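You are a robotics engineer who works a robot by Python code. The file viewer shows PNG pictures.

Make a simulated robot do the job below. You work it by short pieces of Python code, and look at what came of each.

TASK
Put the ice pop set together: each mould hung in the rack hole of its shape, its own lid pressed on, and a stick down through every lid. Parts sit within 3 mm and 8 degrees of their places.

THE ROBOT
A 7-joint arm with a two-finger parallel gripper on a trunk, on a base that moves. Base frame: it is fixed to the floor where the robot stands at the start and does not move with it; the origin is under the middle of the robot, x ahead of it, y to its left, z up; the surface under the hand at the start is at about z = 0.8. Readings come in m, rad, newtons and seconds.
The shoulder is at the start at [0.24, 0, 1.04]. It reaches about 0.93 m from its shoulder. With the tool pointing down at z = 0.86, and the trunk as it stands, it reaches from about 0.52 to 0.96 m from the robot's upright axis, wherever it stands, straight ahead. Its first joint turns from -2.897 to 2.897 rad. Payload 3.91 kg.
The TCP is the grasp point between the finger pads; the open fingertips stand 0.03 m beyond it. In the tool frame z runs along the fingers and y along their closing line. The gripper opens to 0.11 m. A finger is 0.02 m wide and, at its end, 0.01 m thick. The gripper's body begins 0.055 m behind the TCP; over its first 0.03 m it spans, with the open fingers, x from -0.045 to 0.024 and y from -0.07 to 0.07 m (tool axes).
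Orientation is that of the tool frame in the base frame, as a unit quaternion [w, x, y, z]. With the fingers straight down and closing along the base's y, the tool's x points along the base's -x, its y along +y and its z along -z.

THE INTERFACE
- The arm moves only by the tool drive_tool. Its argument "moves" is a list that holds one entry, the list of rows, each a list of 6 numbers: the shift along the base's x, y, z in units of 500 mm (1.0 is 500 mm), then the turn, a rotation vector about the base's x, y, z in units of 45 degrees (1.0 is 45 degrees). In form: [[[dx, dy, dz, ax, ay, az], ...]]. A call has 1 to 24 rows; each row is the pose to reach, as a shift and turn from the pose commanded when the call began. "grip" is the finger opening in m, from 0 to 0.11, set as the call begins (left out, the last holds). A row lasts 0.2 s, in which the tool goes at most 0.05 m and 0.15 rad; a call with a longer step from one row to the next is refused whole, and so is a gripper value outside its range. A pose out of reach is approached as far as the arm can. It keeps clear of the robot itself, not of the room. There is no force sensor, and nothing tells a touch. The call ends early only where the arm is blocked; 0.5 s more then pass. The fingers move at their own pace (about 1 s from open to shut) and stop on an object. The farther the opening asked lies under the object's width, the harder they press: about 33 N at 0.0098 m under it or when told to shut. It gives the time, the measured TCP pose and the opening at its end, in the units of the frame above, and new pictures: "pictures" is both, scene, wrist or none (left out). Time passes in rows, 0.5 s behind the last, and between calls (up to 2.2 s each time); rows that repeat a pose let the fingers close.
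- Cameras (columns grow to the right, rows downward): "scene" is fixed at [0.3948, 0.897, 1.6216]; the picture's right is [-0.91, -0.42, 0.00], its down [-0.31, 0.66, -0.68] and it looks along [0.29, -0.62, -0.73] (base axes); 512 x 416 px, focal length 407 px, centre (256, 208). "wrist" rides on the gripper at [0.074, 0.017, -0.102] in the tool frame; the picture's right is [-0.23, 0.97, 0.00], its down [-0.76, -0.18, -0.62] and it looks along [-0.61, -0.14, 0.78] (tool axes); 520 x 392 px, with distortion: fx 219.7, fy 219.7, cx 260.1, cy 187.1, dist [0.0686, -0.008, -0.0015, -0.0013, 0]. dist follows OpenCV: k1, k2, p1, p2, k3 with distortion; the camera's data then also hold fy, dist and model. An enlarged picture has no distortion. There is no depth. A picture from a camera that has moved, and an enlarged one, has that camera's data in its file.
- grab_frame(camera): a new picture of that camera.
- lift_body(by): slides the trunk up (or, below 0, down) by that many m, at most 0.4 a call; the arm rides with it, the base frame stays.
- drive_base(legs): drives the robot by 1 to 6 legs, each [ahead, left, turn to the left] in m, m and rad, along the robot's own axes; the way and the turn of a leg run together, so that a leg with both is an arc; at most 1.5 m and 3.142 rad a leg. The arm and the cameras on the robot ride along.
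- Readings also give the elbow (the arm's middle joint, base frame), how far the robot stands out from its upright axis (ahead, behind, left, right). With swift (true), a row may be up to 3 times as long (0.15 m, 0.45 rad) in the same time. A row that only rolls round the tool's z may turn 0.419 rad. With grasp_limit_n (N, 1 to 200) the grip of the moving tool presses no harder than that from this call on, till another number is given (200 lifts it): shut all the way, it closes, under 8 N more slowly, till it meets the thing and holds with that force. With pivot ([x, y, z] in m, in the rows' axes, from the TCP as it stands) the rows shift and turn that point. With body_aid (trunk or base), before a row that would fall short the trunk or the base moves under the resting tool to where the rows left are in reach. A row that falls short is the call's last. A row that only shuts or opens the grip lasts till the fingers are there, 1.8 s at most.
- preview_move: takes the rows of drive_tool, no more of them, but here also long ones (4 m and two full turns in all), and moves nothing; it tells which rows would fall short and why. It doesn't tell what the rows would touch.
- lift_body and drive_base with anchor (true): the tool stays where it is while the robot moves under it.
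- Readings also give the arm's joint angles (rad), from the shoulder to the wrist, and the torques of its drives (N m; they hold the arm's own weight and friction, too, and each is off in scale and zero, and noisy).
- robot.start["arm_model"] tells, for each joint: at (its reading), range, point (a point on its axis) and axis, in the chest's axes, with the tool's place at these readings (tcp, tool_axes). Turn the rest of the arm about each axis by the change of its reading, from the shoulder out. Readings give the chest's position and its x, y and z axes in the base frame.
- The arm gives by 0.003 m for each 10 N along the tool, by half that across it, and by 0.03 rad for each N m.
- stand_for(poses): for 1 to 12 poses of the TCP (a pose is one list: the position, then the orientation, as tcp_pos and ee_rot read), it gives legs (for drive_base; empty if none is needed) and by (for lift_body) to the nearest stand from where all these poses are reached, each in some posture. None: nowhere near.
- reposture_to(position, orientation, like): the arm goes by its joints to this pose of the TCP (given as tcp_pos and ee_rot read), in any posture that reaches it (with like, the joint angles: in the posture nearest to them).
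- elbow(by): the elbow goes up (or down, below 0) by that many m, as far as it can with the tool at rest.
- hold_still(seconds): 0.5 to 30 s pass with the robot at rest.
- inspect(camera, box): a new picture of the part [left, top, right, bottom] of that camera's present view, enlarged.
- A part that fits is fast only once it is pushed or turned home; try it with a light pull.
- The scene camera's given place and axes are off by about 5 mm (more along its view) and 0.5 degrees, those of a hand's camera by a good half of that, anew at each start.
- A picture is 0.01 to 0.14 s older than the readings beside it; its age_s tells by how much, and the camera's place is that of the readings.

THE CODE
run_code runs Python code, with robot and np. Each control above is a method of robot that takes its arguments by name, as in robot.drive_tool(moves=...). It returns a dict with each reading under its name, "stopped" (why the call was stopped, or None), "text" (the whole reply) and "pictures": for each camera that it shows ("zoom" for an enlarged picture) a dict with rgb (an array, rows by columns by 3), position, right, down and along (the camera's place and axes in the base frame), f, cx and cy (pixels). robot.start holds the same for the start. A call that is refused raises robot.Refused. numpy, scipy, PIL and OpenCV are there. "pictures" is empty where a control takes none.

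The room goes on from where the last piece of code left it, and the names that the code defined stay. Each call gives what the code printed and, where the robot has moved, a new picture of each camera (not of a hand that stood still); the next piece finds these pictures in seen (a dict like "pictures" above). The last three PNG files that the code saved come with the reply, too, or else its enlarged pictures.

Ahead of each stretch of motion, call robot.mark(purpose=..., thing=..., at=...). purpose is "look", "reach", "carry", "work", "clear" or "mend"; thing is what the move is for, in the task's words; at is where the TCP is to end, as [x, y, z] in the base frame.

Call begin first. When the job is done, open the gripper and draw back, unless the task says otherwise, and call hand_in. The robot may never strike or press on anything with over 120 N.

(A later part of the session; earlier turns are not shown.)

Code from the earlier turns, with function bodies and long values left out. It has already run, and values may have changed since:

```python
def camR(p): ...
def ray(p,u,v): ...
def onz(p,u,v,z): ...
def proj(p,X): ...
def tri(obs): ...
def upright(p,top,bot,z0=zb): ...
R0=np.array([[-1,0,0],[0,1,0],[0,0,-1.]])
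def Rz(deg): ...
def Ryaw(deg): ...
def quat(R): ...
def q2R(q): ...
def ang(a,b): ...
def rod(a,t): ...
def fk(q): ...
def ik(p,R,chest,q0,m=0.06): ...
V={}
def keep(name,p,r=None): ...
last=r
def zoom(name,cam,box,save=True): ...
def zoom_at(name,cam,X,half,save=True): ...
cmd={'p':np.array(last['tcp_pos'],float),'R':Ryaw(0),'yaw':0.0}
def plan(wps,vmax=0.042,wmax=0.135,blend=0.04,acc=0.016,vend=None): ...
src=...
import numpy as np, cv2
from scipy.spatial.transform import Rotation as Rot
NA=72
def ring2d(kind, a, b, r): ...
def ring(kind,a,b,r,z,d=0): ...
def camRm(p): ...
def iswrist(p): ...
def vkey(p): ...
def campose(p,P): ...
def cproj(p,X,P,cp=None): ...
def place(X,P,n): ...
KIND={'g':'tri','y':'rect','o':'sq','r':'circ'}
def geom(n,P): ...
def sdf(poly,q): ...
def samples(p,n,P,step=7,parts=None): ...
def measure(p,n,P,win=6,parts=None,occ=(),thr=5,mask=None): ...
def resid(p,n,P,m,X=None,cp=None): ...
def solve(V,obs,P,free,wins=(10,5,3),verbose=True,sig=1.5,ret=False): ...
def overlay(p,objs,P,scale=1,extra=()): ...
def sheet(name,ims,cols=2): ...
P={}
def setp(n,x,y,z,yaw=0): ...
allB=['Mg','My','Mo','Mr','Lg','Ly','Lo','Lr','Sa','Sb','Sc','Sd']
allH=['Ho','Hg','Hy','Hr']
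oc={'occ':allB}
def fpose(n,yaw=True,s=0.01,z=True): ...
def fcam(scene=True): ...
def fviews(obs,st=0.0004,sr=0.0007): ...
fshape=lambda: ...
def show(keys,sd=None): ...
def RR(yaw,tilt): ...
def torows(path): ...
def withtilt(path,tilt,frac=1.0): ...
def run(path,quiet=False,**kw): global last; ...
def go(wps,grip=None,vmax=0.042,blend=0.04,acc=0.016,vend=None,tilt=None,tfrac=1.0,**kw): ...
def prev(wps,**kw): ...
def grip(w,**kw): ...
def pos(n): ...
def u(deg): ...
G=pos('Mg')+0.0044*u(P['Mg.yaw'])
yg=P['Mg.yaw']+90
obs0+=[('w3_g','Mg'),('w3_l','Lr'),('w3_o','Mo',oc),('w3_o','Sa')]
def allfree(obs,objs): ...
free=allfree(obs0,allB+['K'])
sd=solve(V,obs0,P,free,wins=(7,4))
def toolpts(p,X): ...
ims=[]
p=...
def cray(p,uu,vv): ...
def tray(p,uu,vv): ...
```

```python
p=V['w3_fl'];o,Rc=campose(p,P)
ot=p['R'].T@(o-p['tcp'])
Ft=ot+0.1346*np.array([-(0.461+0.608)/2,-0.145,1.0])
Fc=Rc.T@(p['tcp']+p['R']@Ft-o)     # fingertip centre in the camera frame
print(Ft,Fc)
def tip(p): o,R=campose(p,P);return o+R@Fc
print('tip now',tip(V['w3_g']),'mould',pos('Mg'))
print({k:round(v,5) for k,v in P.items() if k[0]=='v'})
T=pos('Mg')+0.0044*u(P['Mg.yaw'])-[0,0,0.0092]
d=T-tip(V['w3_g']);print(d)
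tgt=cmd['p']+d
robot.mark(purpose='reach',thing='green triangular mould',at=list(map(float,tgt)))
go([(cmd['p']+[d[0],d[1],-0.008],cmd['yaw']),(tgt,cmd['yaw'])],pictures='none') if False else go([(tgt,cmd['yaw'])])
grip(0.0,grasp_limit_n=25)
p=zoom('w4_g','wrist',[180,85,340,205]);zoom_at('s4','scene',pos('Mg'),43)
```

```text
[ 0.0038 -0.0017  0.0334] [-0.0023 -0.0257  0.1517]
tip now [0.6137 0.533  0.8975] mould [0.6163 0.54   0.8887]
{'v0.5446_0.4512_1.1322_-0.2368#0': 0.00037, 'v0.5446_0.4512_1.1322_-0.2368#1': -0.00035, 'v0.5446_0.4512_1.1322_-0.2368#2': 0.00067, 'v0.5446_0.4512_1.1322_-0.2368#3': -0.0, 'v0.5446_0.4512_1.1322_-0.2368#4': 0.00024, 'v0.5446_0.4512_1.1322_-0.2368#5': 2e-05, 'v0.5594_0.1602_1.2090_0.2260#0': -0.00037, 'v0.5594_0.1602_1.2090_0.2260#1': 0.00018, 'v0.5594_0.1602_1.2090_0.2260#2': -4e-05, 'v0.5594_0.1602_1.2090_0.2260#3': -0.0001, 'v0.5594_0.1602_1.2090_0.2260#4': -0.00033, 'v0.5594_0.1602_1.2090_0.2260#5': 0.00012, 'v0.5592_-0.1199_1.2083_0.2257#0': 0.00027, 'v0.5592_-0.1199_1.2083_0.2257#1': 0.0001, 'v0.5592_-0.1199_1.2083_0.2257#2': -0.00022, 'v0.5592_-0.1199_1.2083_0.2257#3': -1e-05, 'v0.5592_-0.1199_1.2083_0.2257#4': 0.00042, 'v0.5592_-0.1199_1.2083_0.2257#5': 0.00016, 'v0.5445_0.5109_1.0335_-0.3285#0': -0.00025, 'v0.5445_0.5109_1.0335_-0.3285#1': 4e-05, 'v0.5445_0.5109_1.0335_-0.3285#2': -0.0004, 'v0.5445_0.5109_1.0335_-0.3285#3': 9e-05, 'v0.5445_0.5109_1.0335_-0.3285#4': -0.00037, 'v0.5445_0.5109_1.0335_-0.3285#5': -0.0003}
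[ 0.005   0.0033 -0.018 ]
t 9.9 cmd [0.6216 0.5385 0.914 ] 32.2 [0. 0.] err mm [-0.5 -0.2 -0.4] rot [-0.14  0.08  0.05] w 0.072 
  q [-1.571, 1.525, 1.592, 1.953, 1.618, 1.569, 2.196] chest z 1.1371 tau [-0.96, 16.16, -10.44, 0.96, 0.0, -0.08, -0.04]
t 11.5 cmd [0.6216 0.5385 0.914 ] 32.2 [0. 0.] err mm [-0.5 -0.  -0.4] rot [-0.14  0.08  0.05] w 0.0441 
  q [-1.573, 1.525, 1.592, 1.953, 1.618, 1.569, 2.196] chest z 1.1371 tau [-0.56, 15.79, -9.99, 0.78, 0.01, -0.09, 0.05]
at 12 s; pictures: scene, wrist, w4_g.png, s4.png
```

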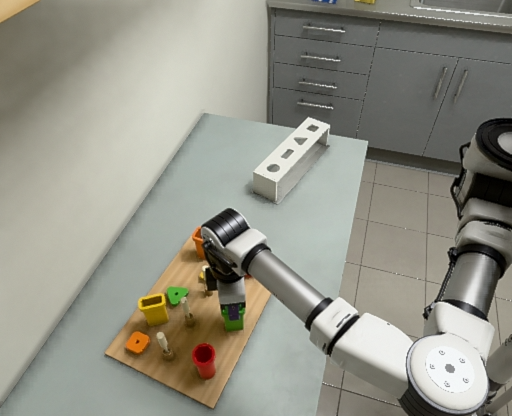

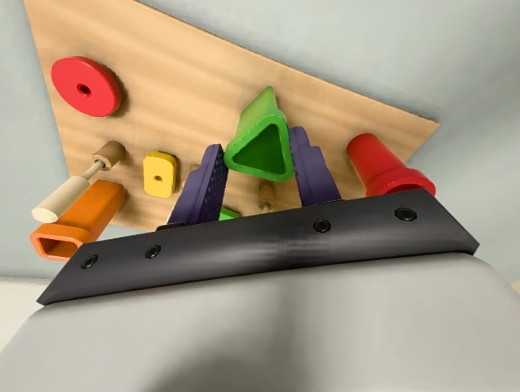

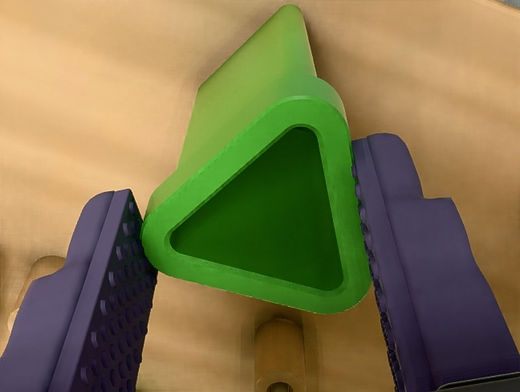

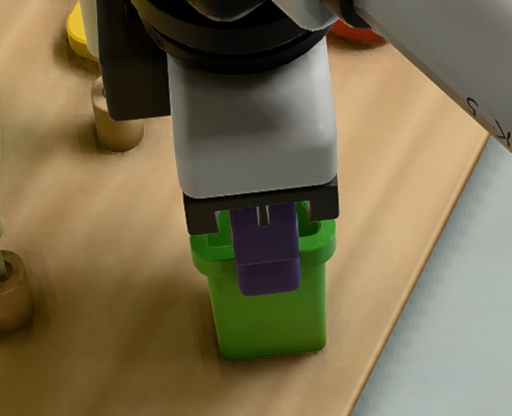

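```python
def clone(n,m):
    for s in('x','y','z','yaw','rx','ry'): P[m+'.'+s]=P.get(n+'.'+s,0.)
def showp(n): print(n,pos(n),'yaw %.2f'%P.get(n+'.yaw',0),'tilt deg',np.degrees([P.get(n+'.rx',0),P.get(n+'.ry',0)]).round(2))
def objT(n):
    T=np.eye(4);T[:3,:3]=Rot.from_rotvec([P.get(n+'.rx',0.),P.get(n+'.ry',0.),0]).as_matrix()@Rz(P.get(n+'.yaw',0.));T[:3,3]=pos(n);return T
def camT(p):
    o,R=campose(p,P);T=np.eye(4);T[:3,:3]=R;T[:3,3]=o;return T
def setT(n,T):
    R=T[:3,:3];z=R[:,2];ax=np.cross([0,0,1],z);s=np.linalg.norm(ax);rv=ax/s*np.arcsin(s) if s>1e-9 else np.zeros(3)
    Y=Rot.from_rotvec(rv).as_matrix().T@R
    P.update({n+'.x':T[0,3],n+'.y':T[1,3],n+'.z':T[2,3],n+'.rx':rv[0],n+'.ry':rv[1],n+'.yaw':float(np.degrees(np.arctan2(Y[1,0],Y[0,0])))})
def toolT(p):
    T=np.eye(4);T[:3,:3]=p['R'];T[:3,3]=p['tcp'];return T
def holeT(c,K='K'):
    T=objT(K);off={'o':-1.5,'g':-.5,'y':.5,'r':1.5}[c]*P['K_sp'];A=np.eye(4);A[1,3]=off
    if c=='y':A[:3,:3]=Rz(90)
    return T@A
def ffull(n,sz=0.001,st=0.03):
    d={n+'.x':(None,0.004),n+'.y':(None,0.004),n+'.z':(None,sz),n+'.rx':(None,st),n+'.ry':(None,st)}
    if n[1]!='r' and n[0]!='S': d[n+'.yaw']=(None,4)
    return d
clone('Mg','Mg1');sd=solve(V,[('w4_g','Mg1')],P,ffull('Mg1',0.0004),wins=(10,5,3));showp('Mg');showp('Mg1');print(tip(V['w4_g']))
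held_c=np.linalg.inv(camT(V['w4_g']))@objT('Mg1')
held_t=np.linalg.inv(toolT(V['w4_g']))@objT('Mg1');print(held_t)
def tcp_for(target_top,target_yaw,held_t,near):
    """level tool pose that puts the held part's top centre/yaw at the target"""
    rel=held_t[:3,:3]; Y=R0@rel; y0=np.degrees(np.arctan2(Y[1,0],Y[0,0]))
    yaw=near if target_yaw is None else near+((target_yaw-y0-near+180)%360-180)
    return np.array(target_top)-Ryaw(yaw)@held_t[:3,3],yaw
H=holeT('g');tp,yw=tcp_for(H[:3,3]+[0,0,P['M_h']+0.010],P['K.yaw'],held_t,80);print(tp,yw)
a=cmd['p']
wps=[((a[0],a[1],1.025),cmd['yaw']),((tp[0],tp[1],1.025),yw),(tp,yw)]
print(prev(wps))
robot.mark(purpose='carry',thing='green triangular mould',at=[float(tp[0]),float(tp[1]),0.917])
r=go(wps,blend=[0.06,0.05])
zoom('w5','wrist',[160,20,360,170])
setT('Mg2',camT(V['w5'])@held_c)
sheet('o1',[overlay(V['w5'],['Mg2']+allH,P,2)],1)
```

```text
w4_g Mg1 n148 0.15
Mg [0.6163 0.54   0.8887] yaw -57.86 tilt deg [0. 0.]
Mg1 [0.6175 0.5397 0.8886] yaw -57.76 tilt deg [0.11 0.03]
[0.6203 0.5357 0.8791]
[[ 0.0004 -1.      0.003   0.0023]
 [-1.     -0.0005 -0.0032  0.0029]
 [ 0.0032 -0.003  -1.      0.025 ]
 [ 0.      0.      0.      1.    ]]
[ 0.6923 -0.0367  0.998 ] 80.72706348916716
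(19, 'every row is in reach')
t 15.7 cmd [ 0.6923 -0.0367  0.998 ] 80.7 [0. 0.] err mm [-0.1  0.6 -0.7] rot [-0.16  0.01  0.03] w 0.0441 
  q [-0.185, 1.808, 1.641, 1.583, 1.332, 1.496, 0.351] chest z 1.1371 tau [-0.42, 17.93, -10.13, -1.68, -0.03, -0.05, 0.09]
at 16 s; pictures: scene, wrist, w5.png, o1.png
```

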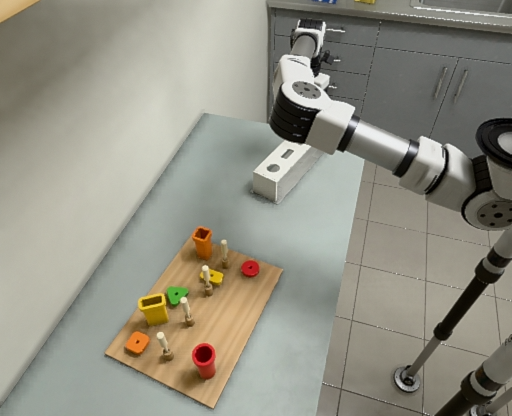

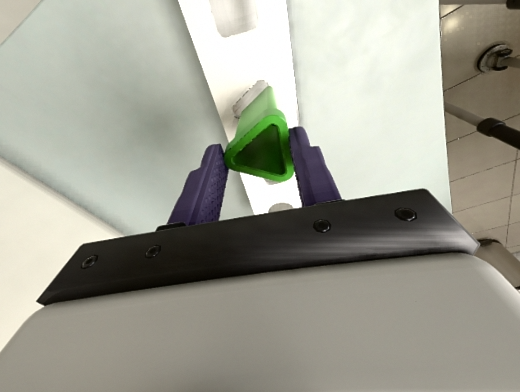

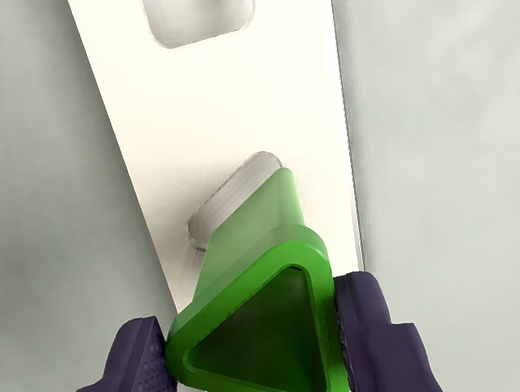

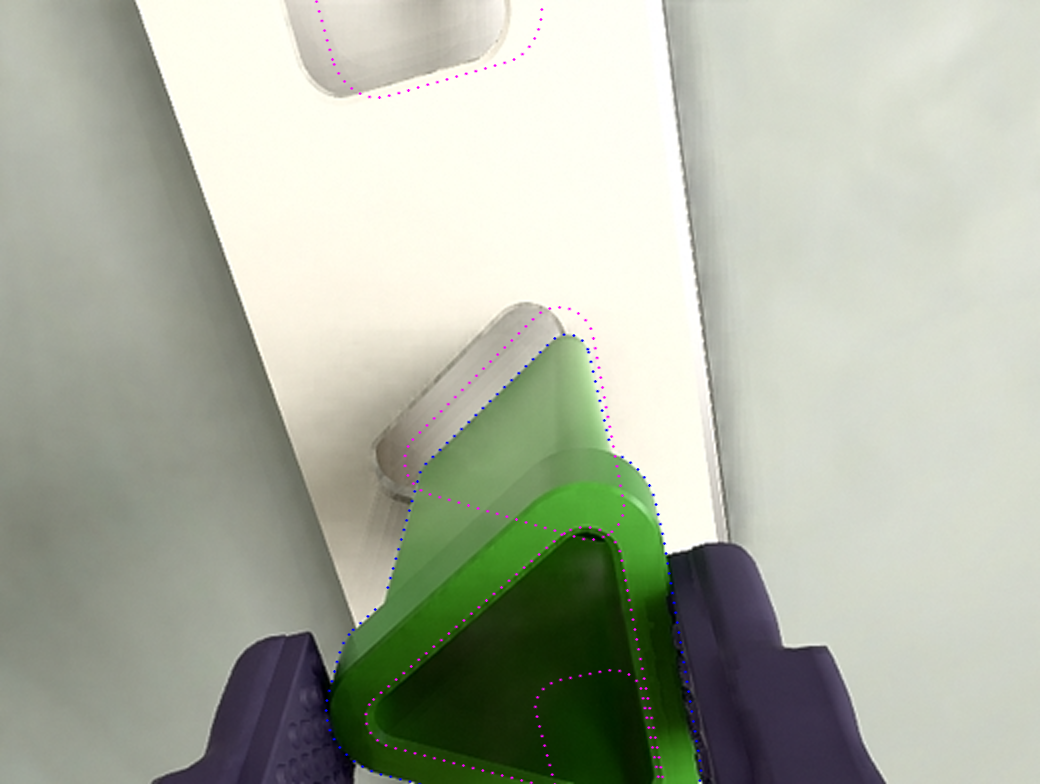

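```python
zoom('w5_g','wrist',[205,62,305,137],False);zoom('w5_o','wrist',[185,0,285,75],False);zoom('w5_r','wrist',[240,170,327,235],False)
# first find the rack as this view sees it
clone('K','K5')
o5=[('w5_g','Hg5',{'occ':['Mg2']}),('w5_o','Ho5')]
P['K5.x']+=0.0058;P['K5.y']-=0.0015
sd=solve(V,o5,P,fpose('K5'),wins=(14,7,4));showp('K');showp('K5');print(sd)
sheet('o1',[overlay(V[v],['Mg2','Hg5','Ho5','Hr5'],P) for v in('w5_g','w5_o','w5_r')],3)
Pb=dict(P)
M5=[('w5_g','Hg',{'occ':['Mg2']}),('w5_o','Ho')]
# shift view pose so that K matches, then let the bundle share out the error
vk=vkey(V['w5_g']);dd=camRm(V['w5_g']).T@(pos('K')-pos('K5'))
for i in range(3):P[vk+'#%d'%i]=dd[i]
setT('Mg2',camT(V['w5'])@held_c)
obs0+=M5
free=allfree(obs0,allB+['K'])
for k in list(free):
    if k[0]=='v' and int(k[-1])>=3: free[k]=(0,0.0012)
sd=solve(V,obs0,P,free,wins=(4,))
show([k for k in free if k[0] not in 'v' and '_' not in k],sd)
print({k[1:14]+k[-2:]:round(v,4) for k,v in P.items() if k[0]=='v'})
p=V['w3_fl'];print('tip in tool',p['R'].T@(tip(p)-p['tcp']));p=V['w5'];print('tip in tool',p['R'].T@(tip(p)-p['tcp']))
```

```text
w5_g Hg5 n46 0.33 | w5_o Ho5 n74 0.39
K [ 0.6951 -0.0016  0.8793] yaw -9.30 tilt deg [0. 0.]
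K5 [ 0.7011 -0.0036  0.8734] yaw -9.60 tilt deg [0. 0.]
{'K5.x': np.float64(0.0001274680447241799), 'K5.y': np.float64(5.444107115157526e-05), 'K5.z': np.float64(0.0003227911205318311), 'K5.yaw': np.float64(0.07557760831769449)}
w2_g Mg n195 0.16 | s_d Mg n87 0.28 | s_d Mr n85 0.21 | s_c Mr n101 0.14 | w2_c Mr n128 0.19 | s_b My n133 0.18 | s_a Mo n110 0.15 | w1_b Mo n80 0.14 | w2_b Mo n91 0.35 | s_a Lr n73 0.25 | w1_b Lr n67 0.13 | w2_a Lr n104 0.17 | s_e Ly n61 0.10 | w1_b Ly n47 0.15 | w2_b Ly n79 0.10 | s_b Lg n74 0.19 | w1_b Lg n64 0.09 | w2_e Lg n72 0.20 | s_c Lo n70 0.18 | s_a Sa n42 0.29 | w1_b Sa n40 0.27 | w2_b Sa n49 0.15 | s_e Sb n44 0.13 | w2_b Sb n49 0.09 | s_b Sc n41 0.16 | w2_e Sc n54 0.10 | s_c Sd n37 0.22 | w_a Ho n24 0.47 | w_a Hg n27 0.23 | w_a Hy n27 0.12 | w_a Hr n26 0.16 | s_rack Ho n24 0.45 | s_rack Hg n24 0.48 | s_rack Hy n24 0.13 | s_rack Hr n24 0.26 | w1_r1 Ho n45 0.43 | w1_r1 Hg n44 0.49 | w1_r2 Hy n48 0.16 | w1_r2 Hr n44 0.55 | w3_g Mg n166 0.19 | w3_l Lr n138 0.29 | w3_o Mo n106 0.18 | w3_o Sa n72 0.15 | w5_g Hg n44 0.53 | w5_o Ho n59 0.36
cw0 0.0033±0.0005; cs0 -0.0016±0.0012; cw1 0.0008±0.0009; cs1 0.0005±0.0012; cw2 0.0020±0.0011; cs2 -0.0034±0.0017; cw3 -0.0014±0.0012; cs3 0.0005±0.0009; cw4 0.0002±0.0010; cs4 -0.0046±0.0011; cw5 -0.0018±0.0010; cs5 0.0030±0.0010; Mg.x 0.6190±0.0006; Mg.y 0.5432±0.0006; Mg.z 0.8886±0.0013; Mg.yaw -57.7309±0.1320; My.x 0.7750±0.0009; My.y 0.6032±0.0008; My.yaw 39.7829±0.3856; Mo.x 0.7726±0.0006; Mo.y 0.4046±0.0005; Mo.z 0.8882±0.0013; Mo.yaw 2.1785±0.4016; Mr.x 0.6224±0.0007; Mr.y 0.6544±0.0007; Mr.z 0.8887±0.0013; Lg.x 0.7694±0.0007; Lg.y 0.5369±0.0006; Lg.z 0.8220±0.0013; Lg.yaw -11.4617±0.3774; Ly.x 0.7213±0.0006; Ly.y 0.4599±0.0005; Ly.z 0.8220±0.0013; Ly.yaw 2.2565±0.3456; Lo.x 0.7799±0.0010; Lo.y 0.6677±0.0009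; Lo.yaw 1.4484±1.0278; Lr.x 0.6486±0.0006; Lr.y 0.4016±0.0005; Lr.z 0.8221±0.0013; Sa.x 0.7079±0.0006; Sa.y 0.4148±0.0005; Sa.z 0.9031±0.0013; Sa.rx -0.0187±0.0027; Sa.ry -0.0110±0.0038; Sb.x 0.7105±0.0007; Sb.y 0.4940±0.0006; Sb.z 0.9032±0.0013; Sb.rx 0.0182±0.0035; Sb.ry 0.0172±0.0051; Sc.x 0.7110±0.0007; Sc.y 0.5796±0.0006; Sc.z 0.9032±0.0013; Sc.rx -0.0103±0.0035; Sc.ry 0.0257±0.0044; Sd.x 0.7108±0.0009; Sd.y 0.6622±0.0009; Sd.rx -0.0055±0.0069; Sd.ry 0.0285±0.0090; K.x 0.6995±0.0005; K.y 0.0002±0.0005; K.z 0.8782±0.0014; K.yaw -9.1950±0.0674
{'0.5446_0.4512#0': 0.0003, '0.5446_0.4512#1': -0.0004, '0.5446_0.4512#2': 0.0007, '0.5446_0.4512#3': 0.0, '0.5446_0.4512#4': -0.0, '0.5446_0.4512#5': 0.0, '0.5594_0.1602#0': -0.0002, '0.5594_0.1602#1': -0.0001, '0.5594_0.1602#2': 0.0001, '0.5594_0.1602#3': 0.0005, '0.5594_0.1602#4': 0.0003, '0.5594_0.1602#5': 0.0006, '0.5592_-0.119#0': 0.0001, '0.5592_-0.119#1': 0.0001, '0.5592_-0.119#2': 0.0001, '0.5592_-0.119#3': -0.0004, '0.5592_-0.119#4': -0.0001, '0.5592_-0.119#5': 0.0002, '0.5445_0.5109#0': -0.0003, '0.5445_0.5109#1': -0.0, '0.5445_0.5109#2': -0.0001, '0.5445_0.5109#3': 0.0003, '0.5445_0.5109#4': -0.0008, '0.5445_0.5109#5': -0.0003, '0.6640_-0.106#0': 0.0001, '0.6640_-0.106#1': 0.0005, '0.6640_-0.106#2': -0.0007, '0.6640_-0.106#3': -0.0004, '0.6640_-0.106#4': 0.0007, '0.6640_-0.106#5': -0.0007}
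tip in tool [-0.     -0.0004  0.0332]
tip in tool [-0.0005  0.0004  0.0319]
at 16 s; pictures: o1.png
```

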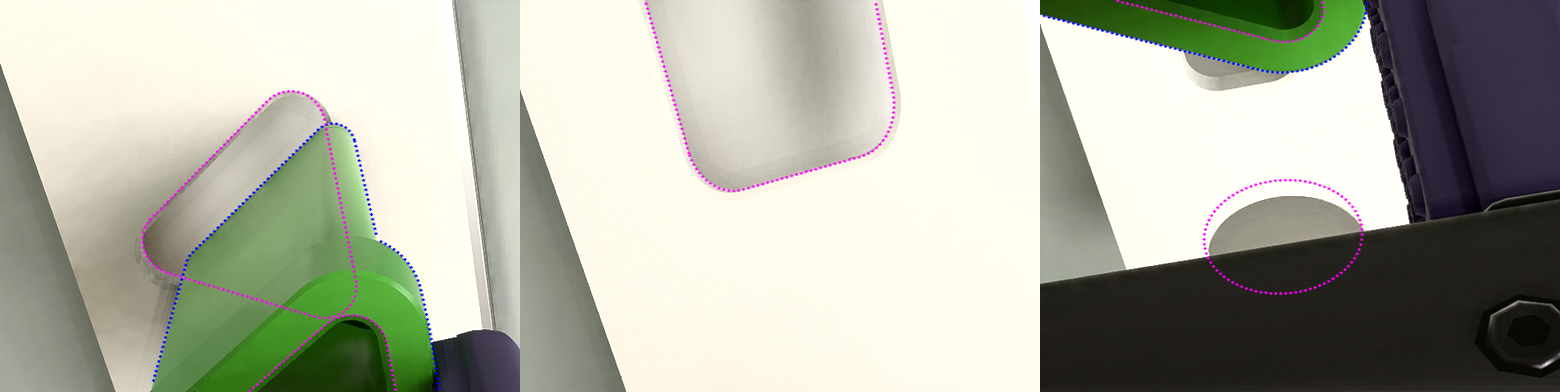

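```python
src=src.replace("def measure(p,n,P,win=6,parts=None,occ=(),thr=5,mask=None):","def measure(p,n,P,win=6,parts=None,occ=(),thr=5,mask=None,frac=0.25):").replace("g[k]>=0.25*gm","g[k]>=frac*gm")
open('fitlib.py','w').write(src);exec(src)
def enh(im,lo=150,hi=255): return np.clip((im.astype(float)-lo)/(hi-lo)*255,0,255).astype(np.uint8)
clone('K','K5');setT('Mg2',camT(V['w5'])@held_c)
lo={'thr':1.5,'frac':0.1}
o5=[('w5_g','Hg5',{'occ':['Mg2'],**lo}),('w5_o','Ho5',lo),('w5_r','Hr5',{'mask':lambda q:q[1]<225,**lo}),('w5_r','Hy5',{'occ':['Mg2'],**lo})]
sd=solve(V,o5,P,fpose('K5'),wins=(8,5,3));showp('K');showp('K5');print(sd)
ims=[]
for v in('w5_g','w5_o','w5_r'):
    q=dict(V[v]);q['rgb']=enh(q['rgb']);ims.append(overlay(q,['Hg5','Ho5','Hr5','Hy5'],P))
sheet('o1',[enh(V[v]['rgb']) for v in('w5_g','w5_o','w5_r')]+ims,3)
```

```text
w5_g Hg5 n46 3.02 | w5_o Ho5 n76 0.17 | w5_r Hr5 n23 0.27 | w5_r Hy5 n18 0.23
K [0.6995 0.0002 0.8782] yaw -9.19 tilt deg [0. 0.]
K5 [0.6992 0.0001 0.8808] yaw -9.28 tilt deg [0. 0.]
{'K5.x': np.float64(6.94092614248644e-05), 'K5.y': np.float64(4.187930977347274e-05), 'K5.z': np.float64(0.00011990998001885569), 'K5.yaw': np.float64(0.035139965514186536)}
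at 16 s; pictures: o1.png
```

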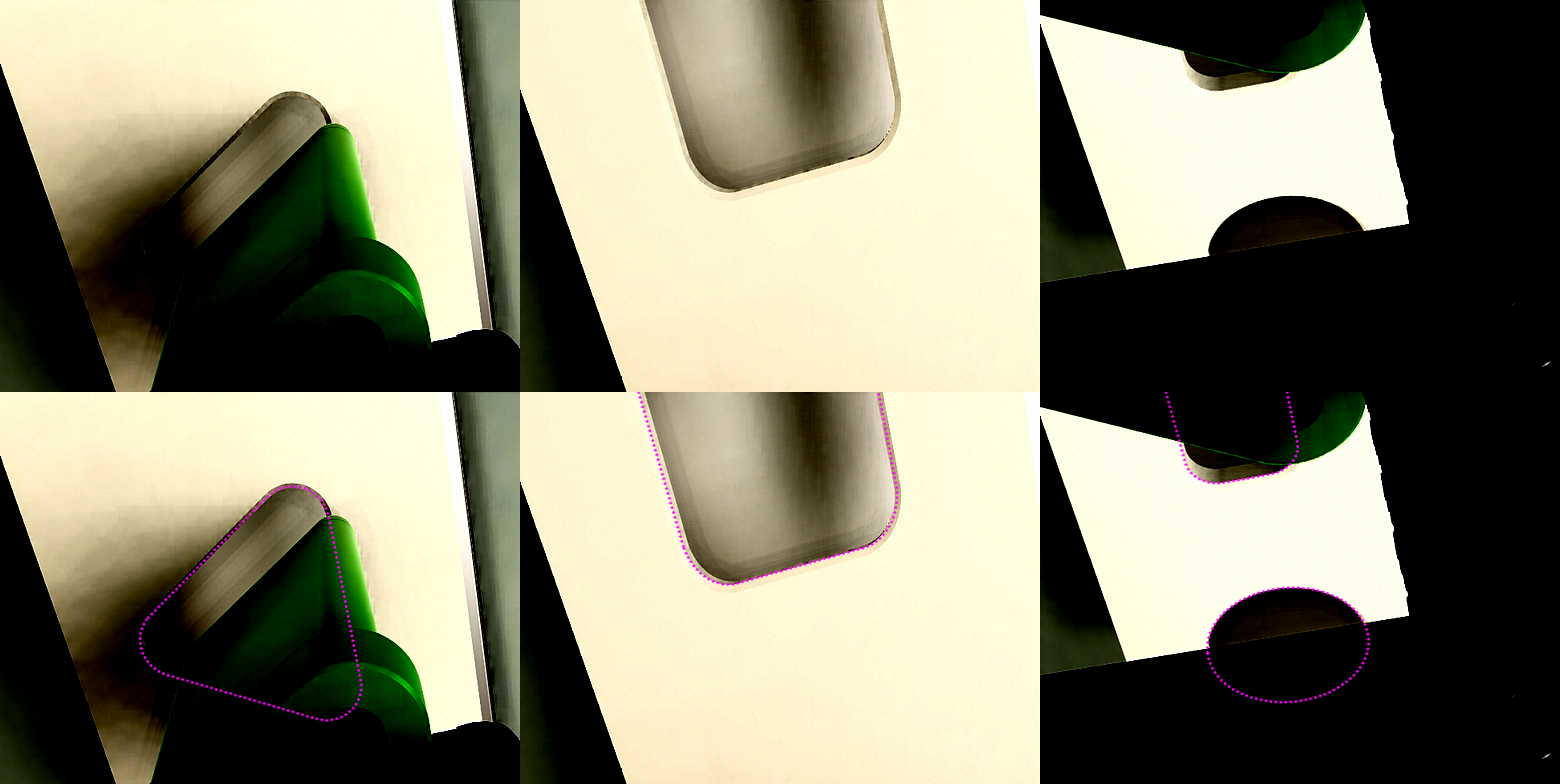

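```python
obs0=obs0[:-2]+[('w5_o','Ho',{}),('w5_r','Hr',{'mask':lambda q:q[1]<225}),('w5_r','Hy',{'occ':['Mg2']})]
P['K.z']=0.8792
def allfree2(obs,objs):
    free=allfree(obs,objs)
    for k in list(free):
        if k[0]=='v' and int(k[-1])>=3: free[k]=(0,0.001)
    return free
free=allfree2(obs0,allB+['K'])
sd=solve(V,obs0,P,free,wins=(4,3),verbose=True)
show([k for k in free if k[:2] in('cw','K.','K_','Hg','Ho')],sd)
p=V['w5'];print('tip in tool',p['R'].T@(tip(p)-p['tcp']))
setT('Mg2',camT(V['w5'])@held_c);showp('Mg2')
def bottom(n,h): return (objT(n)@np.array([0,0,-h,1]))[:3]
print('bottom',bottom('Mg2',P['M_h']),'hole',holeT('g')[:3,3])
# hole outline's chamfer check
H=holeT('g');ex=[(H@np.c_[ring('tri',P['Hg_a'],0,P['Hg_r'],z,d),np.ones(NA)].T).T[:,:3] for z,d in[(0,0),(0.0008,0.0008)]]
sheet('o1',[overlay(V['w5_g'],[],P,2,extra=ex)],1)
```

```text
w2_g Mg n195 0.13 | s_d Mg n86 0.29 | s_d Mr n80 0.20 | s_c Mr n100 0.14 | w2_c Mr n128 0.20 | s_b My n128 0.19 | s_a Mo n102 0.12 | w1_b Mo n79 0.10 | w2_b Mo n90 0.28 | s_a Lr n73 0.20 | w1_b Lr n65 0.15 | w2_a Lr n104 0.15 | s_e Ly n61 0.10 | w1_b Ly n46 0.15 | w2_b Ly n79 0.10 | s_b Lg n73 0.17 | w1_b Lg n64 0.08 | w2_e Lg n72 0.16 | s_c Lo n69 0.15 | s_a Sa n41 0.22 | w1_b Sa n40 0.28 | w2_b Sa n49 0.14 | s_e Sb n43 0.16 | w2_b Sb n48 0.08 | s_b Sc n41 0.17 | w2_e Sc n53 0.08 | s_c Sd n37 0.14 | w_a Ho n24 0.19 | w_a Hg n27 0.10 | w_a Hy n27 0.18 | w_a Hr n26 0.25 | s_rack Ho n24 0.30 | s_rack Hg n24 0.20 | s_rack Hy n24 0.09 | s_rack Hr n24 0.10 | w1_r1 Ho n45 0.12 | w1_r1 Hg n45 0.08 | w1_r2 Hy n48 0.11 | w1_r2 Hr n44 0.10 | w3_g Mg n166 0.18 | w3_l Lr n138 0.27 | w3_o Mo n106 0.18 | w3_o Sa n70 0.13 | w5_o Ho n61 0.07 | w5_r Hr n22 0.18 | w5_r Hy n14 0.07
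cw0 0.0034±0.0005; cw1 0.0006±0.0009; cw2 0.0021±0.0011; cw3 -0.0018±0.0011; cw4 0.0001±0.0009; cw5 -0.0018±0.0009; K.x 0.6993±0.0005; K.y 0.0003±0.0005; K.z 0.8791±0.0014; K.yaw -9.2012±0.0615; K_sp 0.0749±0.0001; Hg_a 0.0153±0.0001; Hg_r 0.0064±0.0003; Ho_a 0.0168±0.0001; Ho_r 0.0068±0.0002
tip in tool [-0.0003  0.0004  0.0332]
Mg2 [ 0.6871 -0.0352  0.9737] yaw -9.16 tilt deg [0.18 0.38]
bottom [ 0.6865 -0.035   0.8897] hole [ 0.6933 -0.0367  0.8791]
at 16 s; pictures: o1.png
```

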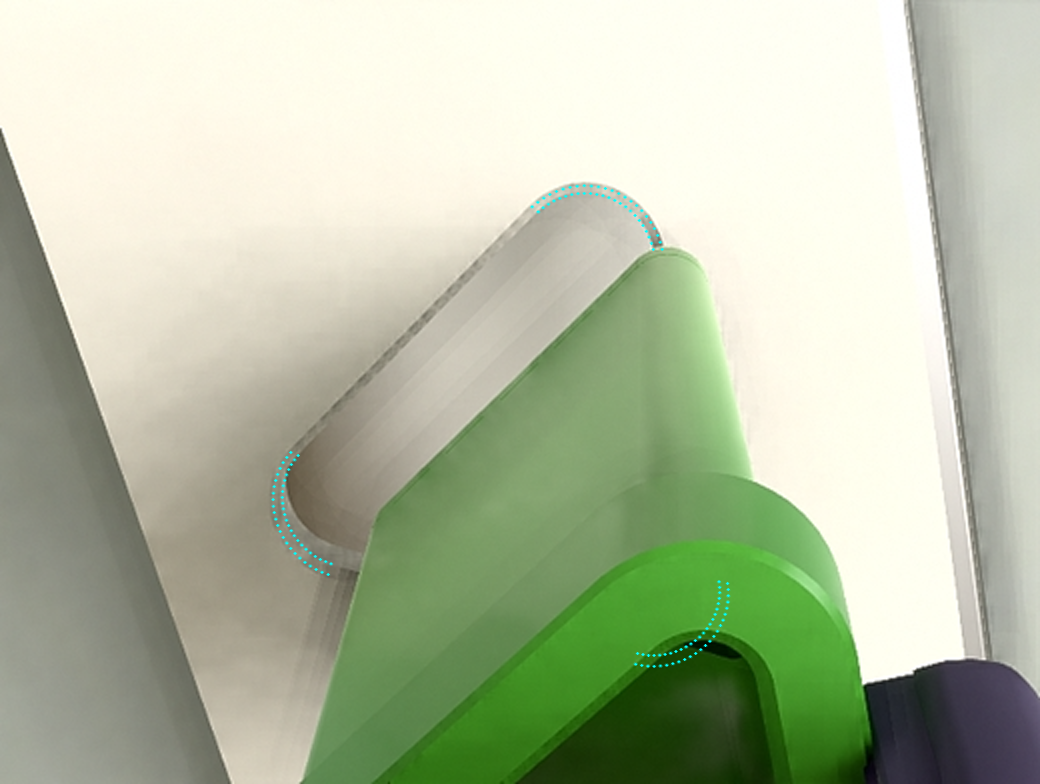

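```python
a=cmd['p'].copy()
tau0=np.array(last['joint torques'])
robot.mark(purpose='carry',thing='green triangular mould',at=list(map(float,a+[0.0062,-0.0015,-0.0812])))
r=go([(a+[0.0066,-0.0016,-0.003],cmd['yaw']),(a+[0.0066,-0.0016,-0.02],cmd['yaw']),(a+[0.0062,-0.0015,-0.0812],cmd['yaw'])],vmax=0.016,acc=0.004,blend=0.003)
zoom('w6','wrist',[160,55,360,205]);zoom('w6_o','wrist',[150,0,330,136],False)
setT('Mg2',camT(V['w6'])@held_c);showp('Mg2')
sheet('o1',[overlay(V[v],['Mg2']+allH,P) for v in('w6','w6_o')],2)
```

```text
t 17.8 cmd [ 0.6985 -0.0382  0.9168] 80.7 [0. 0.] err mm [-0.2  1.2 -0.4] rot [-0.16  0.01  0.03] w 0.0441 
  q [-0.166, 1.703, 1.745, 1.573, 1.435, 1.393, 0.349] chest z 1.1372 tau [-0.99, 17.12, -8.63, -0.62, 0.12, -0.15, 0.12]
Mg2 [ 0.6933 -0.0368  0.8924] yaw -9.06 tilt deg [0.1  0.24]
at 18 s; pictures: scene, wrist, w6.png, o1.png
```

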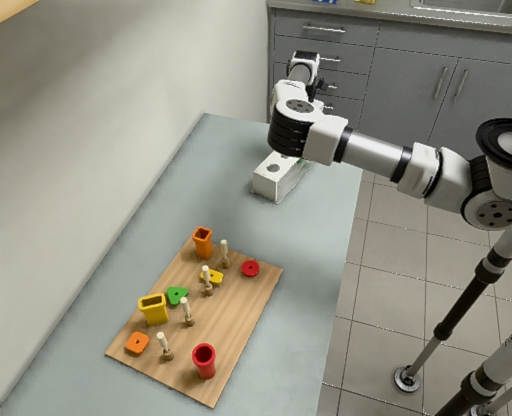

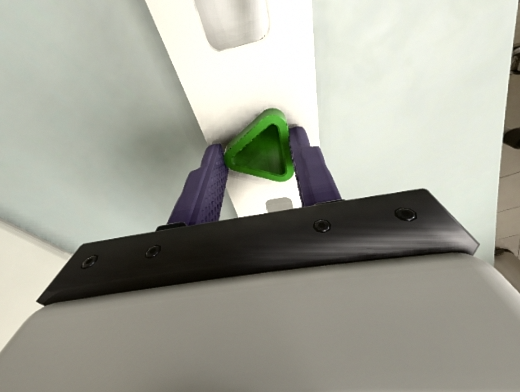

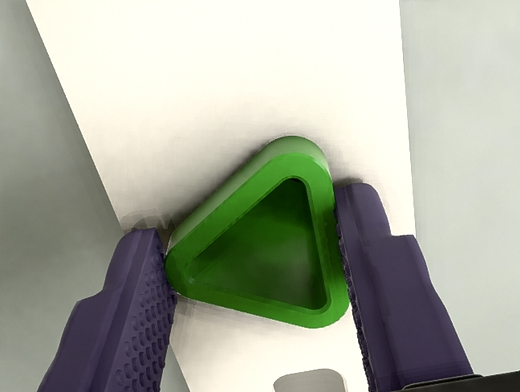

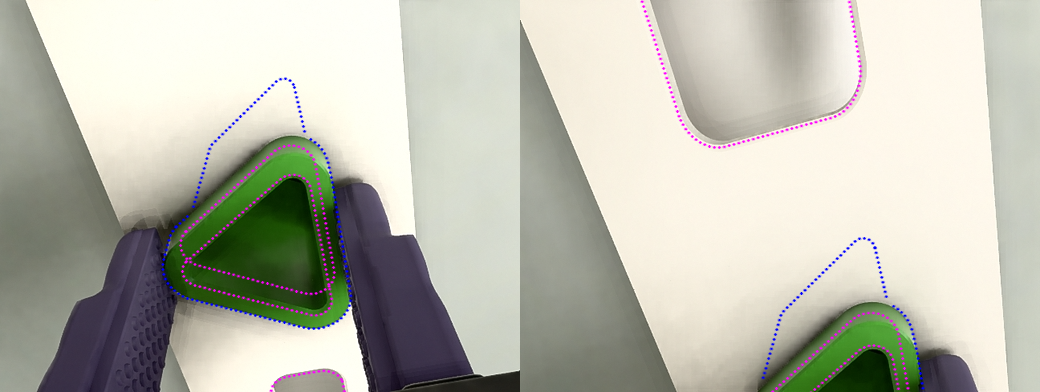

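```python
TIPZ=0.033
robot.mark(purpose='clear',thing='green triangular mould',at=list(map(float,cmd['p']+[0,0,0.06])))
grip(0.062,quiet=True,pictures='none')
zoom('w7','wrist',[180,70,340,190],False)
clone('Mg2','MgR');sd=solve(V,[('w7','MgR',{'parts':[0,2]})],P,ffull('MgR',0.002),wins=(6,3));showp('MgR')
def reach(n,yaw,tipz,opening,thing,ztravel=0.978,off=(0,0,0),**kw):
    a=cmd['p'];t=pos(n)+off;t[2]=tipz+TIPZ
    wps=[((a[0],a[1],ztravel),cmd['yaw']),((t[0],t[1],ztravel),yaw),(t,yaw)]
    pv=prev(wps,blend=0.04);print(pv);assert 'every row is in reach' in pv[1]
    robot.mark(purpose='reach',thing=thing,at=list(map(float,t)))
    return go(wps,grip=opening,blend=0.04,**kw)
r=reach('My',P['My.yaw'],0.8792,0.062,'yellow rectangular mould')
p=zoom('w8','wrist',[180,65,340,185])
clone('My','My1');sd=solve(V,[('w8','My1')],P,ffull('My1',0.0004,0.002),wins=(10,5,3));showp('My');showp('My1');print(tip(p))
sheet('o1',[overlay(V['w7'],['MgR'],P),overlay(p,['My1'],P)],2)
```

```text
w7 MgR n142 0.12
MgR [ 0.6928 -0.0357  0.8915] yaw -9.32 tilt deg [ 0.22 -0.05]
(20, 'every row is in reach')
t 23.0 cmd [0.7753 0.6036 0.9122] 39.8 [0. 0.] err mm [ 0.2  0.2 -0.8] rot [-0.18 -0.19  0.2 ] w 0.0619 
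  q [-1.166, 1.613, 1.688, 1.251, 1.491, 1.471, 2.365] chest z 1.1371 tau [-1.12, 21.37, -9.01, -0.27, 0.12, -0.14, -0.05]
w8 My1 n170 0.27
My [0.7753 0.6036 0.8885] yaw 39.79 tilt deg [0. 0.]
My1 [0.7754 0.6039 0.8892] yaw 39.81 tilt deg [ 0.04 -0.06]
[0.7753 0.6047 0.8785]
at 23 s; pictures: scene, wrist, w8.png, o1.png
```

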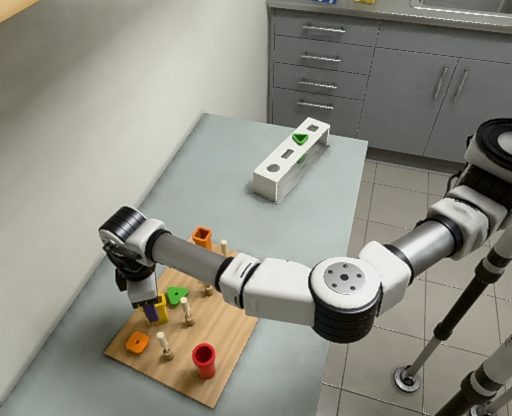

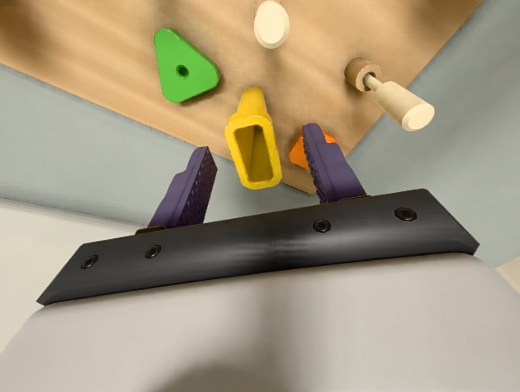

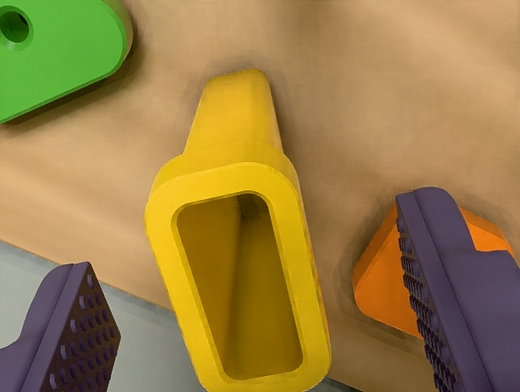

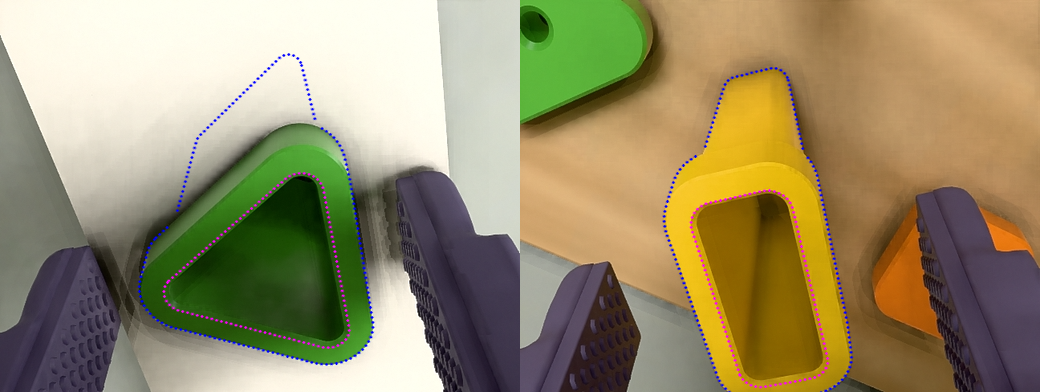

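```python
zoom('w8_l','wrist',[130,10,260,108],False);zoom('w8_s','wrist',[330,45,450,135],False);zoom('w8_s2','wrist',[225,0,315,68],False)
def take(n,m,view,limit=25,box=[170,60,350,195],sz=0.0005,st=0.02,parts=None):
    global held_c,held_t
    grip(0.0,grasp_limit_n=limit,pictures='none')
    p=zoom(view,'wrist',box,False)
    if n!=m: clone(n,m)
    solve(V,[(view,m,{'parts':parts})],P,ffull(m,sz,st),wins=(10,5,3));showp(m);print('tip',tip(p))
    held_c=np.linalg.inv(camT(p))@objT(m)
    held_t=np.linalg.inv(toolT(p))@objT(m);print('in tool',held_t[:3,3])
    return p
def carry(target_top,target_yaw,near,ztravel,thing,zfinal,blend=(0.05,0.05),via=(),**kw):
    tp,yw=tcp_for(target_top,target_yaw,held_t,near);a=cmd['p']
    wps=[((a[0],a[1],ztravel),cmd['yaw'])]+list(via)+[((tp[0],tp[1],ztravel),yw),(tp,yw)]
    pv=prev(wps,blend=list(blend));print(pv);assert 'every row is in reach' in pv[1]
    robot.mark(purpose='carry',thing=thing,at=[float(tp[0]),float(tp[1]),float(zfinal)])
    return go(wps,blend=list(blend),**kw)
def hover_check(view,n,c,others=()):
    """held mould n over hole c: fit the mould in hand and the rack"""
    zoom(view,'wrist',[170,50,350,185],False)
    setT(n,camT(V[view])@held_c);showp(n)
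    solve(V,[(view,n)],P,ffull(n,0.0005,0.01),wins=(5,3));showp(n)
take('My1','My1','w9')
assert 0.024<last['gripper_width']<0.031
carry(holeT('y')[:3,3]+[0,0,P['M_h']+0.011],P['K.yaw']+90,80,1.035,'yellow rectangular mould',0.915)
hover_check('w10','My1','y')
zoom('w10_a','wrist',[190,0,330,105],False);zoom('w10_b','wrist',[225,160,325,235],False)
def holerings(c,K='K'):
    H=holeT(c,K);g=lambda s:P.get('H'+c+'_'+s,0.)
    return [(H@np.c_[ring(KIND[c],g('a'),g('b'),g('r'),z,d),np.ones(NA)].T).T[:,:3] for z,d in[(0,0),(0.0008,0.0008)]]
sheet('o1',[overlay(V[v],['My1','MgR']+allH,P) for v in('w10','w10_a','w10_b')],3)
print('bottom',bottom('My1',P['M_h']),'hole',holeT('y')[:3,3])
```

```text
t 24.6 cmd [0.7753 0.6036 0.9122] 39.8 [0. 0.] err mm [ 0.1  0.3 -0.8] rot [-0.14 -0.29  0.2 ] w 0.0278 
  q [-1.166, 1.613, 1.688, 1.251, 1.492, 1.47, 2.365] chest z 1.1371 tau [-0.4, 21.13, -9.8, -0.19, -0.07, -0.11, -0.05]
w9 My1 n141 0.18
My1 [0.7747 0.6048 0.8894] yaw 39.80 tilt deg [-0.54 -0.61]
tip [0.7752 0.6048 0.8785]
in tool [0.     0.0013 0.022 ]
(19, 'every row is in reach')
t 28.9 cmd [0.7065 0.0371 0.9961] 81.0 [0. 0.] err mm [ 1.1  0.3 -0.8] rot [ 0.    0.   -0.07] w 0.0278 
  q [-0.363, 1.874, 1.684, 1.689, 1.281, 1.431, 0.443] chest z 1.1371 tau [-0.93, 17.0, -9.95, -1.93, 0.1, -0.14, 0.0]
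My1 [0.7073 0.0375 0.973 ] yaw 80.74 tilt deg [ 0.04 -0.66]
w10 My1 n125 0.33
My1 [0.7073 0.0375 0.9729] yaw 80.81 tilt deg [ 0.04 -0.61]
bottom [0.7082 0.0376 0.889 ] hole [0.7053 0.0373 0.8791]
at 29 s; pictures: scene, wrist, o1.png
```

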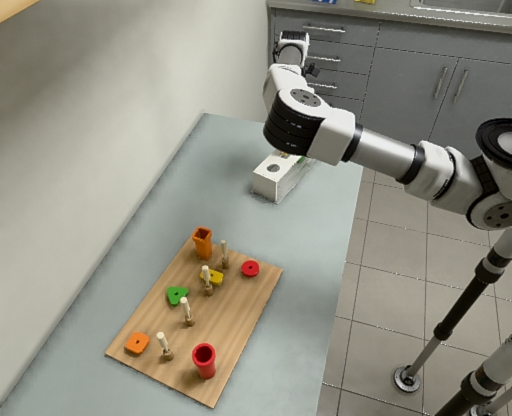

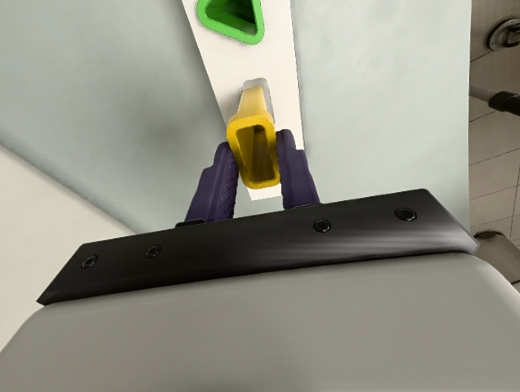

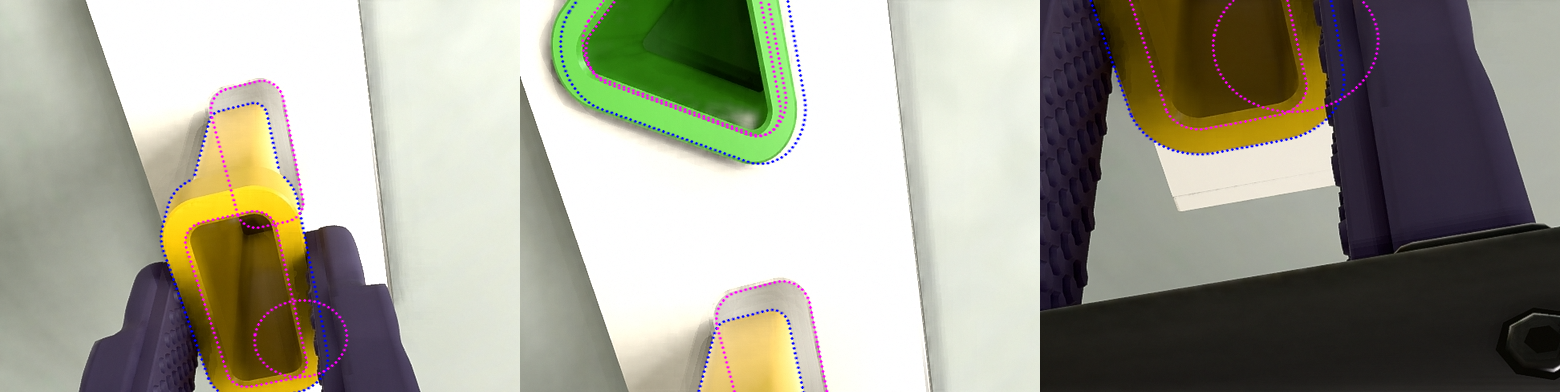

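```python
src=src.replace("    elif t=='H':\n        S=[]","    elif t=='E':\n        a,b=P['E_a'],P['E_b'];return [place(np.array([[a,b,0],[-a,b,0],[-a,-b,0],[a,-b,0]])+[P.get('E_dx',0),P.get('E_dy',0),P.get('E_z',0.0008)],P,'K'+n[1:])],[]\n    elif t=='H':\n        S=[]")
open('fitlib.py','w').write(src);exec(src)
P.update(E_a=0.038,E_b=0.156)
oe=[('w5','E',{'occ':[]}),('w5_o','E'),('w5_g','E',{'mask':lambda q:q[1]<250}),('w1_r1','E'),('w1_r2','E'),('w_a','E'),('s_rack','E')]
sd=solve(V,oe,P,{'E_a':(None,0.003),'E_b':(None,0.003),'E_dx':(0,0.001),'E_dy':(0,0.001)},wins=(8,5,3));show(list(sd),sd)
clone('K','K10')
sd=solve(V,[('w10_a','Hy10',{'occ':['My1']}),('w10_a','E10'),('w10','E10'),('w10_b','E10',{'occ':['My1']})],P,{**fpose('K10'),'K10.z':(None,0.0005)},wins=(6,4,3));showp('K');showp('K10')
clone('MgR','Mg3');solve(V,[('w10_a','Mg3',{'parts':[0,2]})],P,ffull('Mg3',0.0005,0.003),wins=(12,6,3));showp('Mg3');print(holeT('g','K10')[:3,3],holeT('y','K10')[:3,3])
sheet('o1',[overlay(V[v],['My1','Mg3','Hy10','E10'],P) for v in('w10','w10_a','w10_b')]+[overlay(V[v],['E'],P) for v in('w5','w1_r2','w_a')],3)
```

```text
w5 E n86 0.06 | w5_o E n43 0.20 | w5_g E n63 0.24 | w1_r1 E n135 0.10 | w1_r2 E n151 0.22 | w_a E n143 1.05 | s_rack E n116 0.50
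E_a 0.0388±0.0000; E_b 0.1557±0.0001; E_dx -0.0010±0.0000; E_dy 0.0002±0.0001
w10_a Hy10 n25 1.06 | w10_a E10 n101 0.33 | w10 E10 n83 0.34 | w10_b E10 n34 0.41
K [0.6993 0.0003 0.8791] yaw -9.20 tilt deg [0. 0.]
K10 [0.7001 0.0005 0.8779] yaw -9.62 tilt deg [0. 0.]
w10_a Mg3 n124 0.13
Mg3 [ 0.6943 -0.0364  0.8922] yaw -9.35 tilt deg [ 0.22 -0.08]
[ 0.6939 -0.0364  0.8779] [0.7064 0.0375 0.8779]
at 29 s; pictures: o1.png
```

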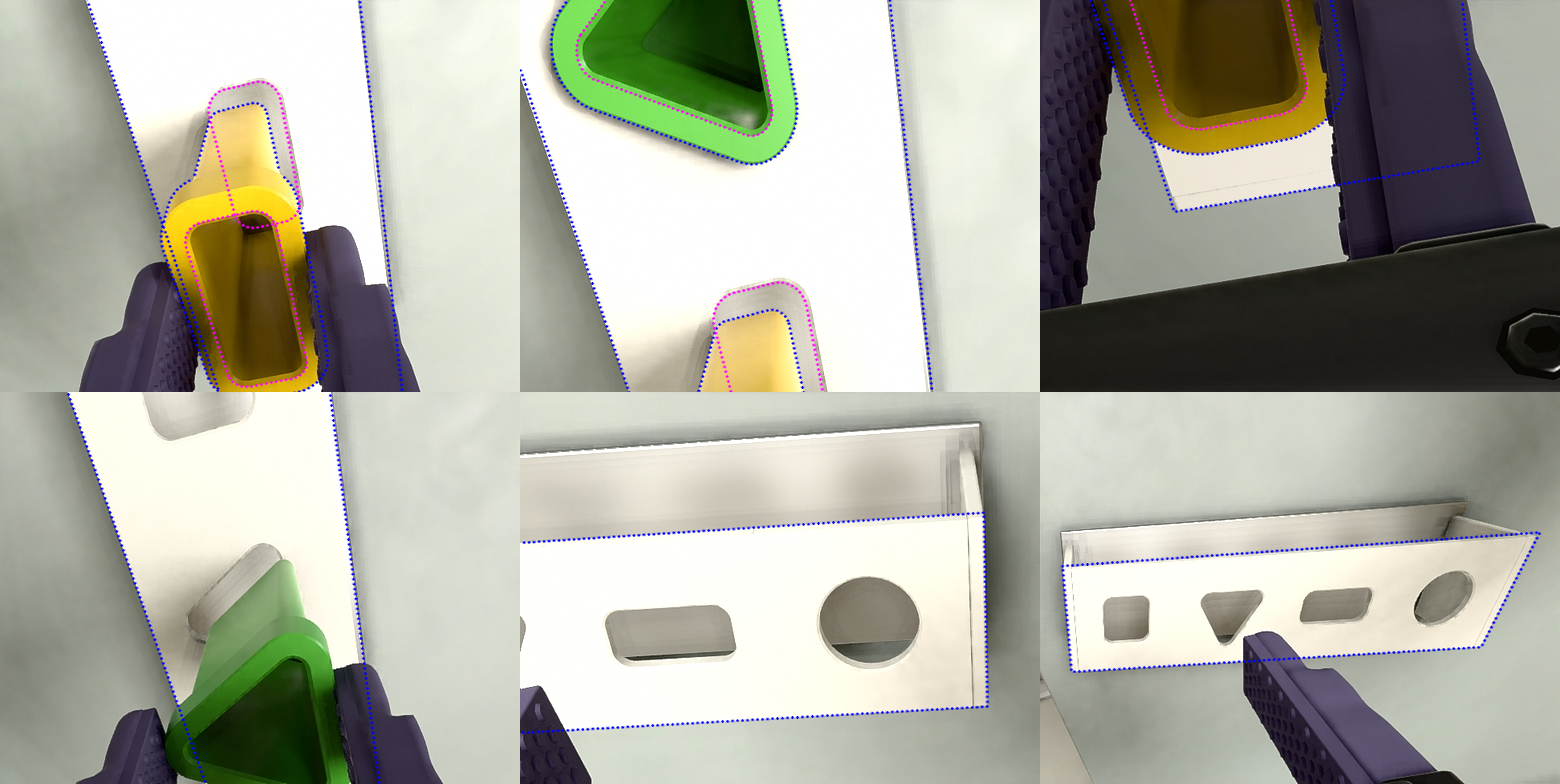

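```python
def align(n,target_top,target_yaw=None,level=True,view=None):
    """commanded pose that brings the held part n (as now seen) to the target, level"""
    tl=-np.degrees([P.get(n+'.rx',0),P.get(n+'.ry',0)]) if level else np.zeros(2)
    dy=0 if target_yaw is None else (target_yaw-P[n+'.yaw']+180)%360-180
    dR=Rot.from_rotvec([tl[0],tl[1],0],degrees=True).as_matrix()@Rz(dy)
    arm=pos(n)-np.array(last['tcp_pos'])
    d=np.array(target_top)-(np.array(last['tcp_pos'])+dR@arm)
    return cmd['p']+d,cmd['yaw']+dy,cmd['tilt']+tl
def lower(n,target_top,target_yaw,thing,**kw):
    t,yw,tl=align(n,target_top,target_yaw);a=cmd['p'].copy();print('shift mm',(t-a)*1e3,yw-cmd['yaw'],tl)
    robot.mark(purpose='carry',thing=thing,at=list(map(float,t)))
    return go([((t[0],t[1],a[2]-0.004),yw),(t,yw)],vmax=0.016,acc=0.004,blend=0.003,tilt=tl,tfrac=0.2,**kw)
lower('My1',[0.7061,0.0374,0.8922],P['K.yaw']+90-0.1,'yellow rectangular mould')
p=zoom('w11','wrist',[170,60,350,195],False)
setT('My1',camT(p)@held_c);showp('My1');clone('My1','MyR');solve(V,[('w11','MyR',{'parts':[0,2]})],P,ffull('MyR',0.002),wins=(6,3));showp('MyR')
sheet('o1',[overlay(p,['My1'],P)],1)
```

```text
shift mm [ -0.9567  -0.0985 -80.7191] -0.10797327473881069 [-0.0407  0.6057]
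t 31.1 cmd [0.7056 0.037  0.9154] 80.9 [-0.0407  0.6057] err mm [ 1.2 -0.3  1.4] rot [-0.12  0.5   0.04] w 0.0278 
  q [-0.344, 1.77, 1.794, 1.702, 1.389, 1.328, 0.417] chest z 1.1372 tau [0.2, 16.58, -8.93, -0.67, 0.02, -0.12, -0.05]
My1 [0.7046 0.0378 0.8913] yaw 80.87 tilt deg [-0.04 -0.25]
w11 MyR n118 0.25
MyR [0.7046 0.0377 0.8915] yaw 80.74 tilt deg [-0.55 -0.72]
at 31 s; pictures: scene, wrist, o1.png
```

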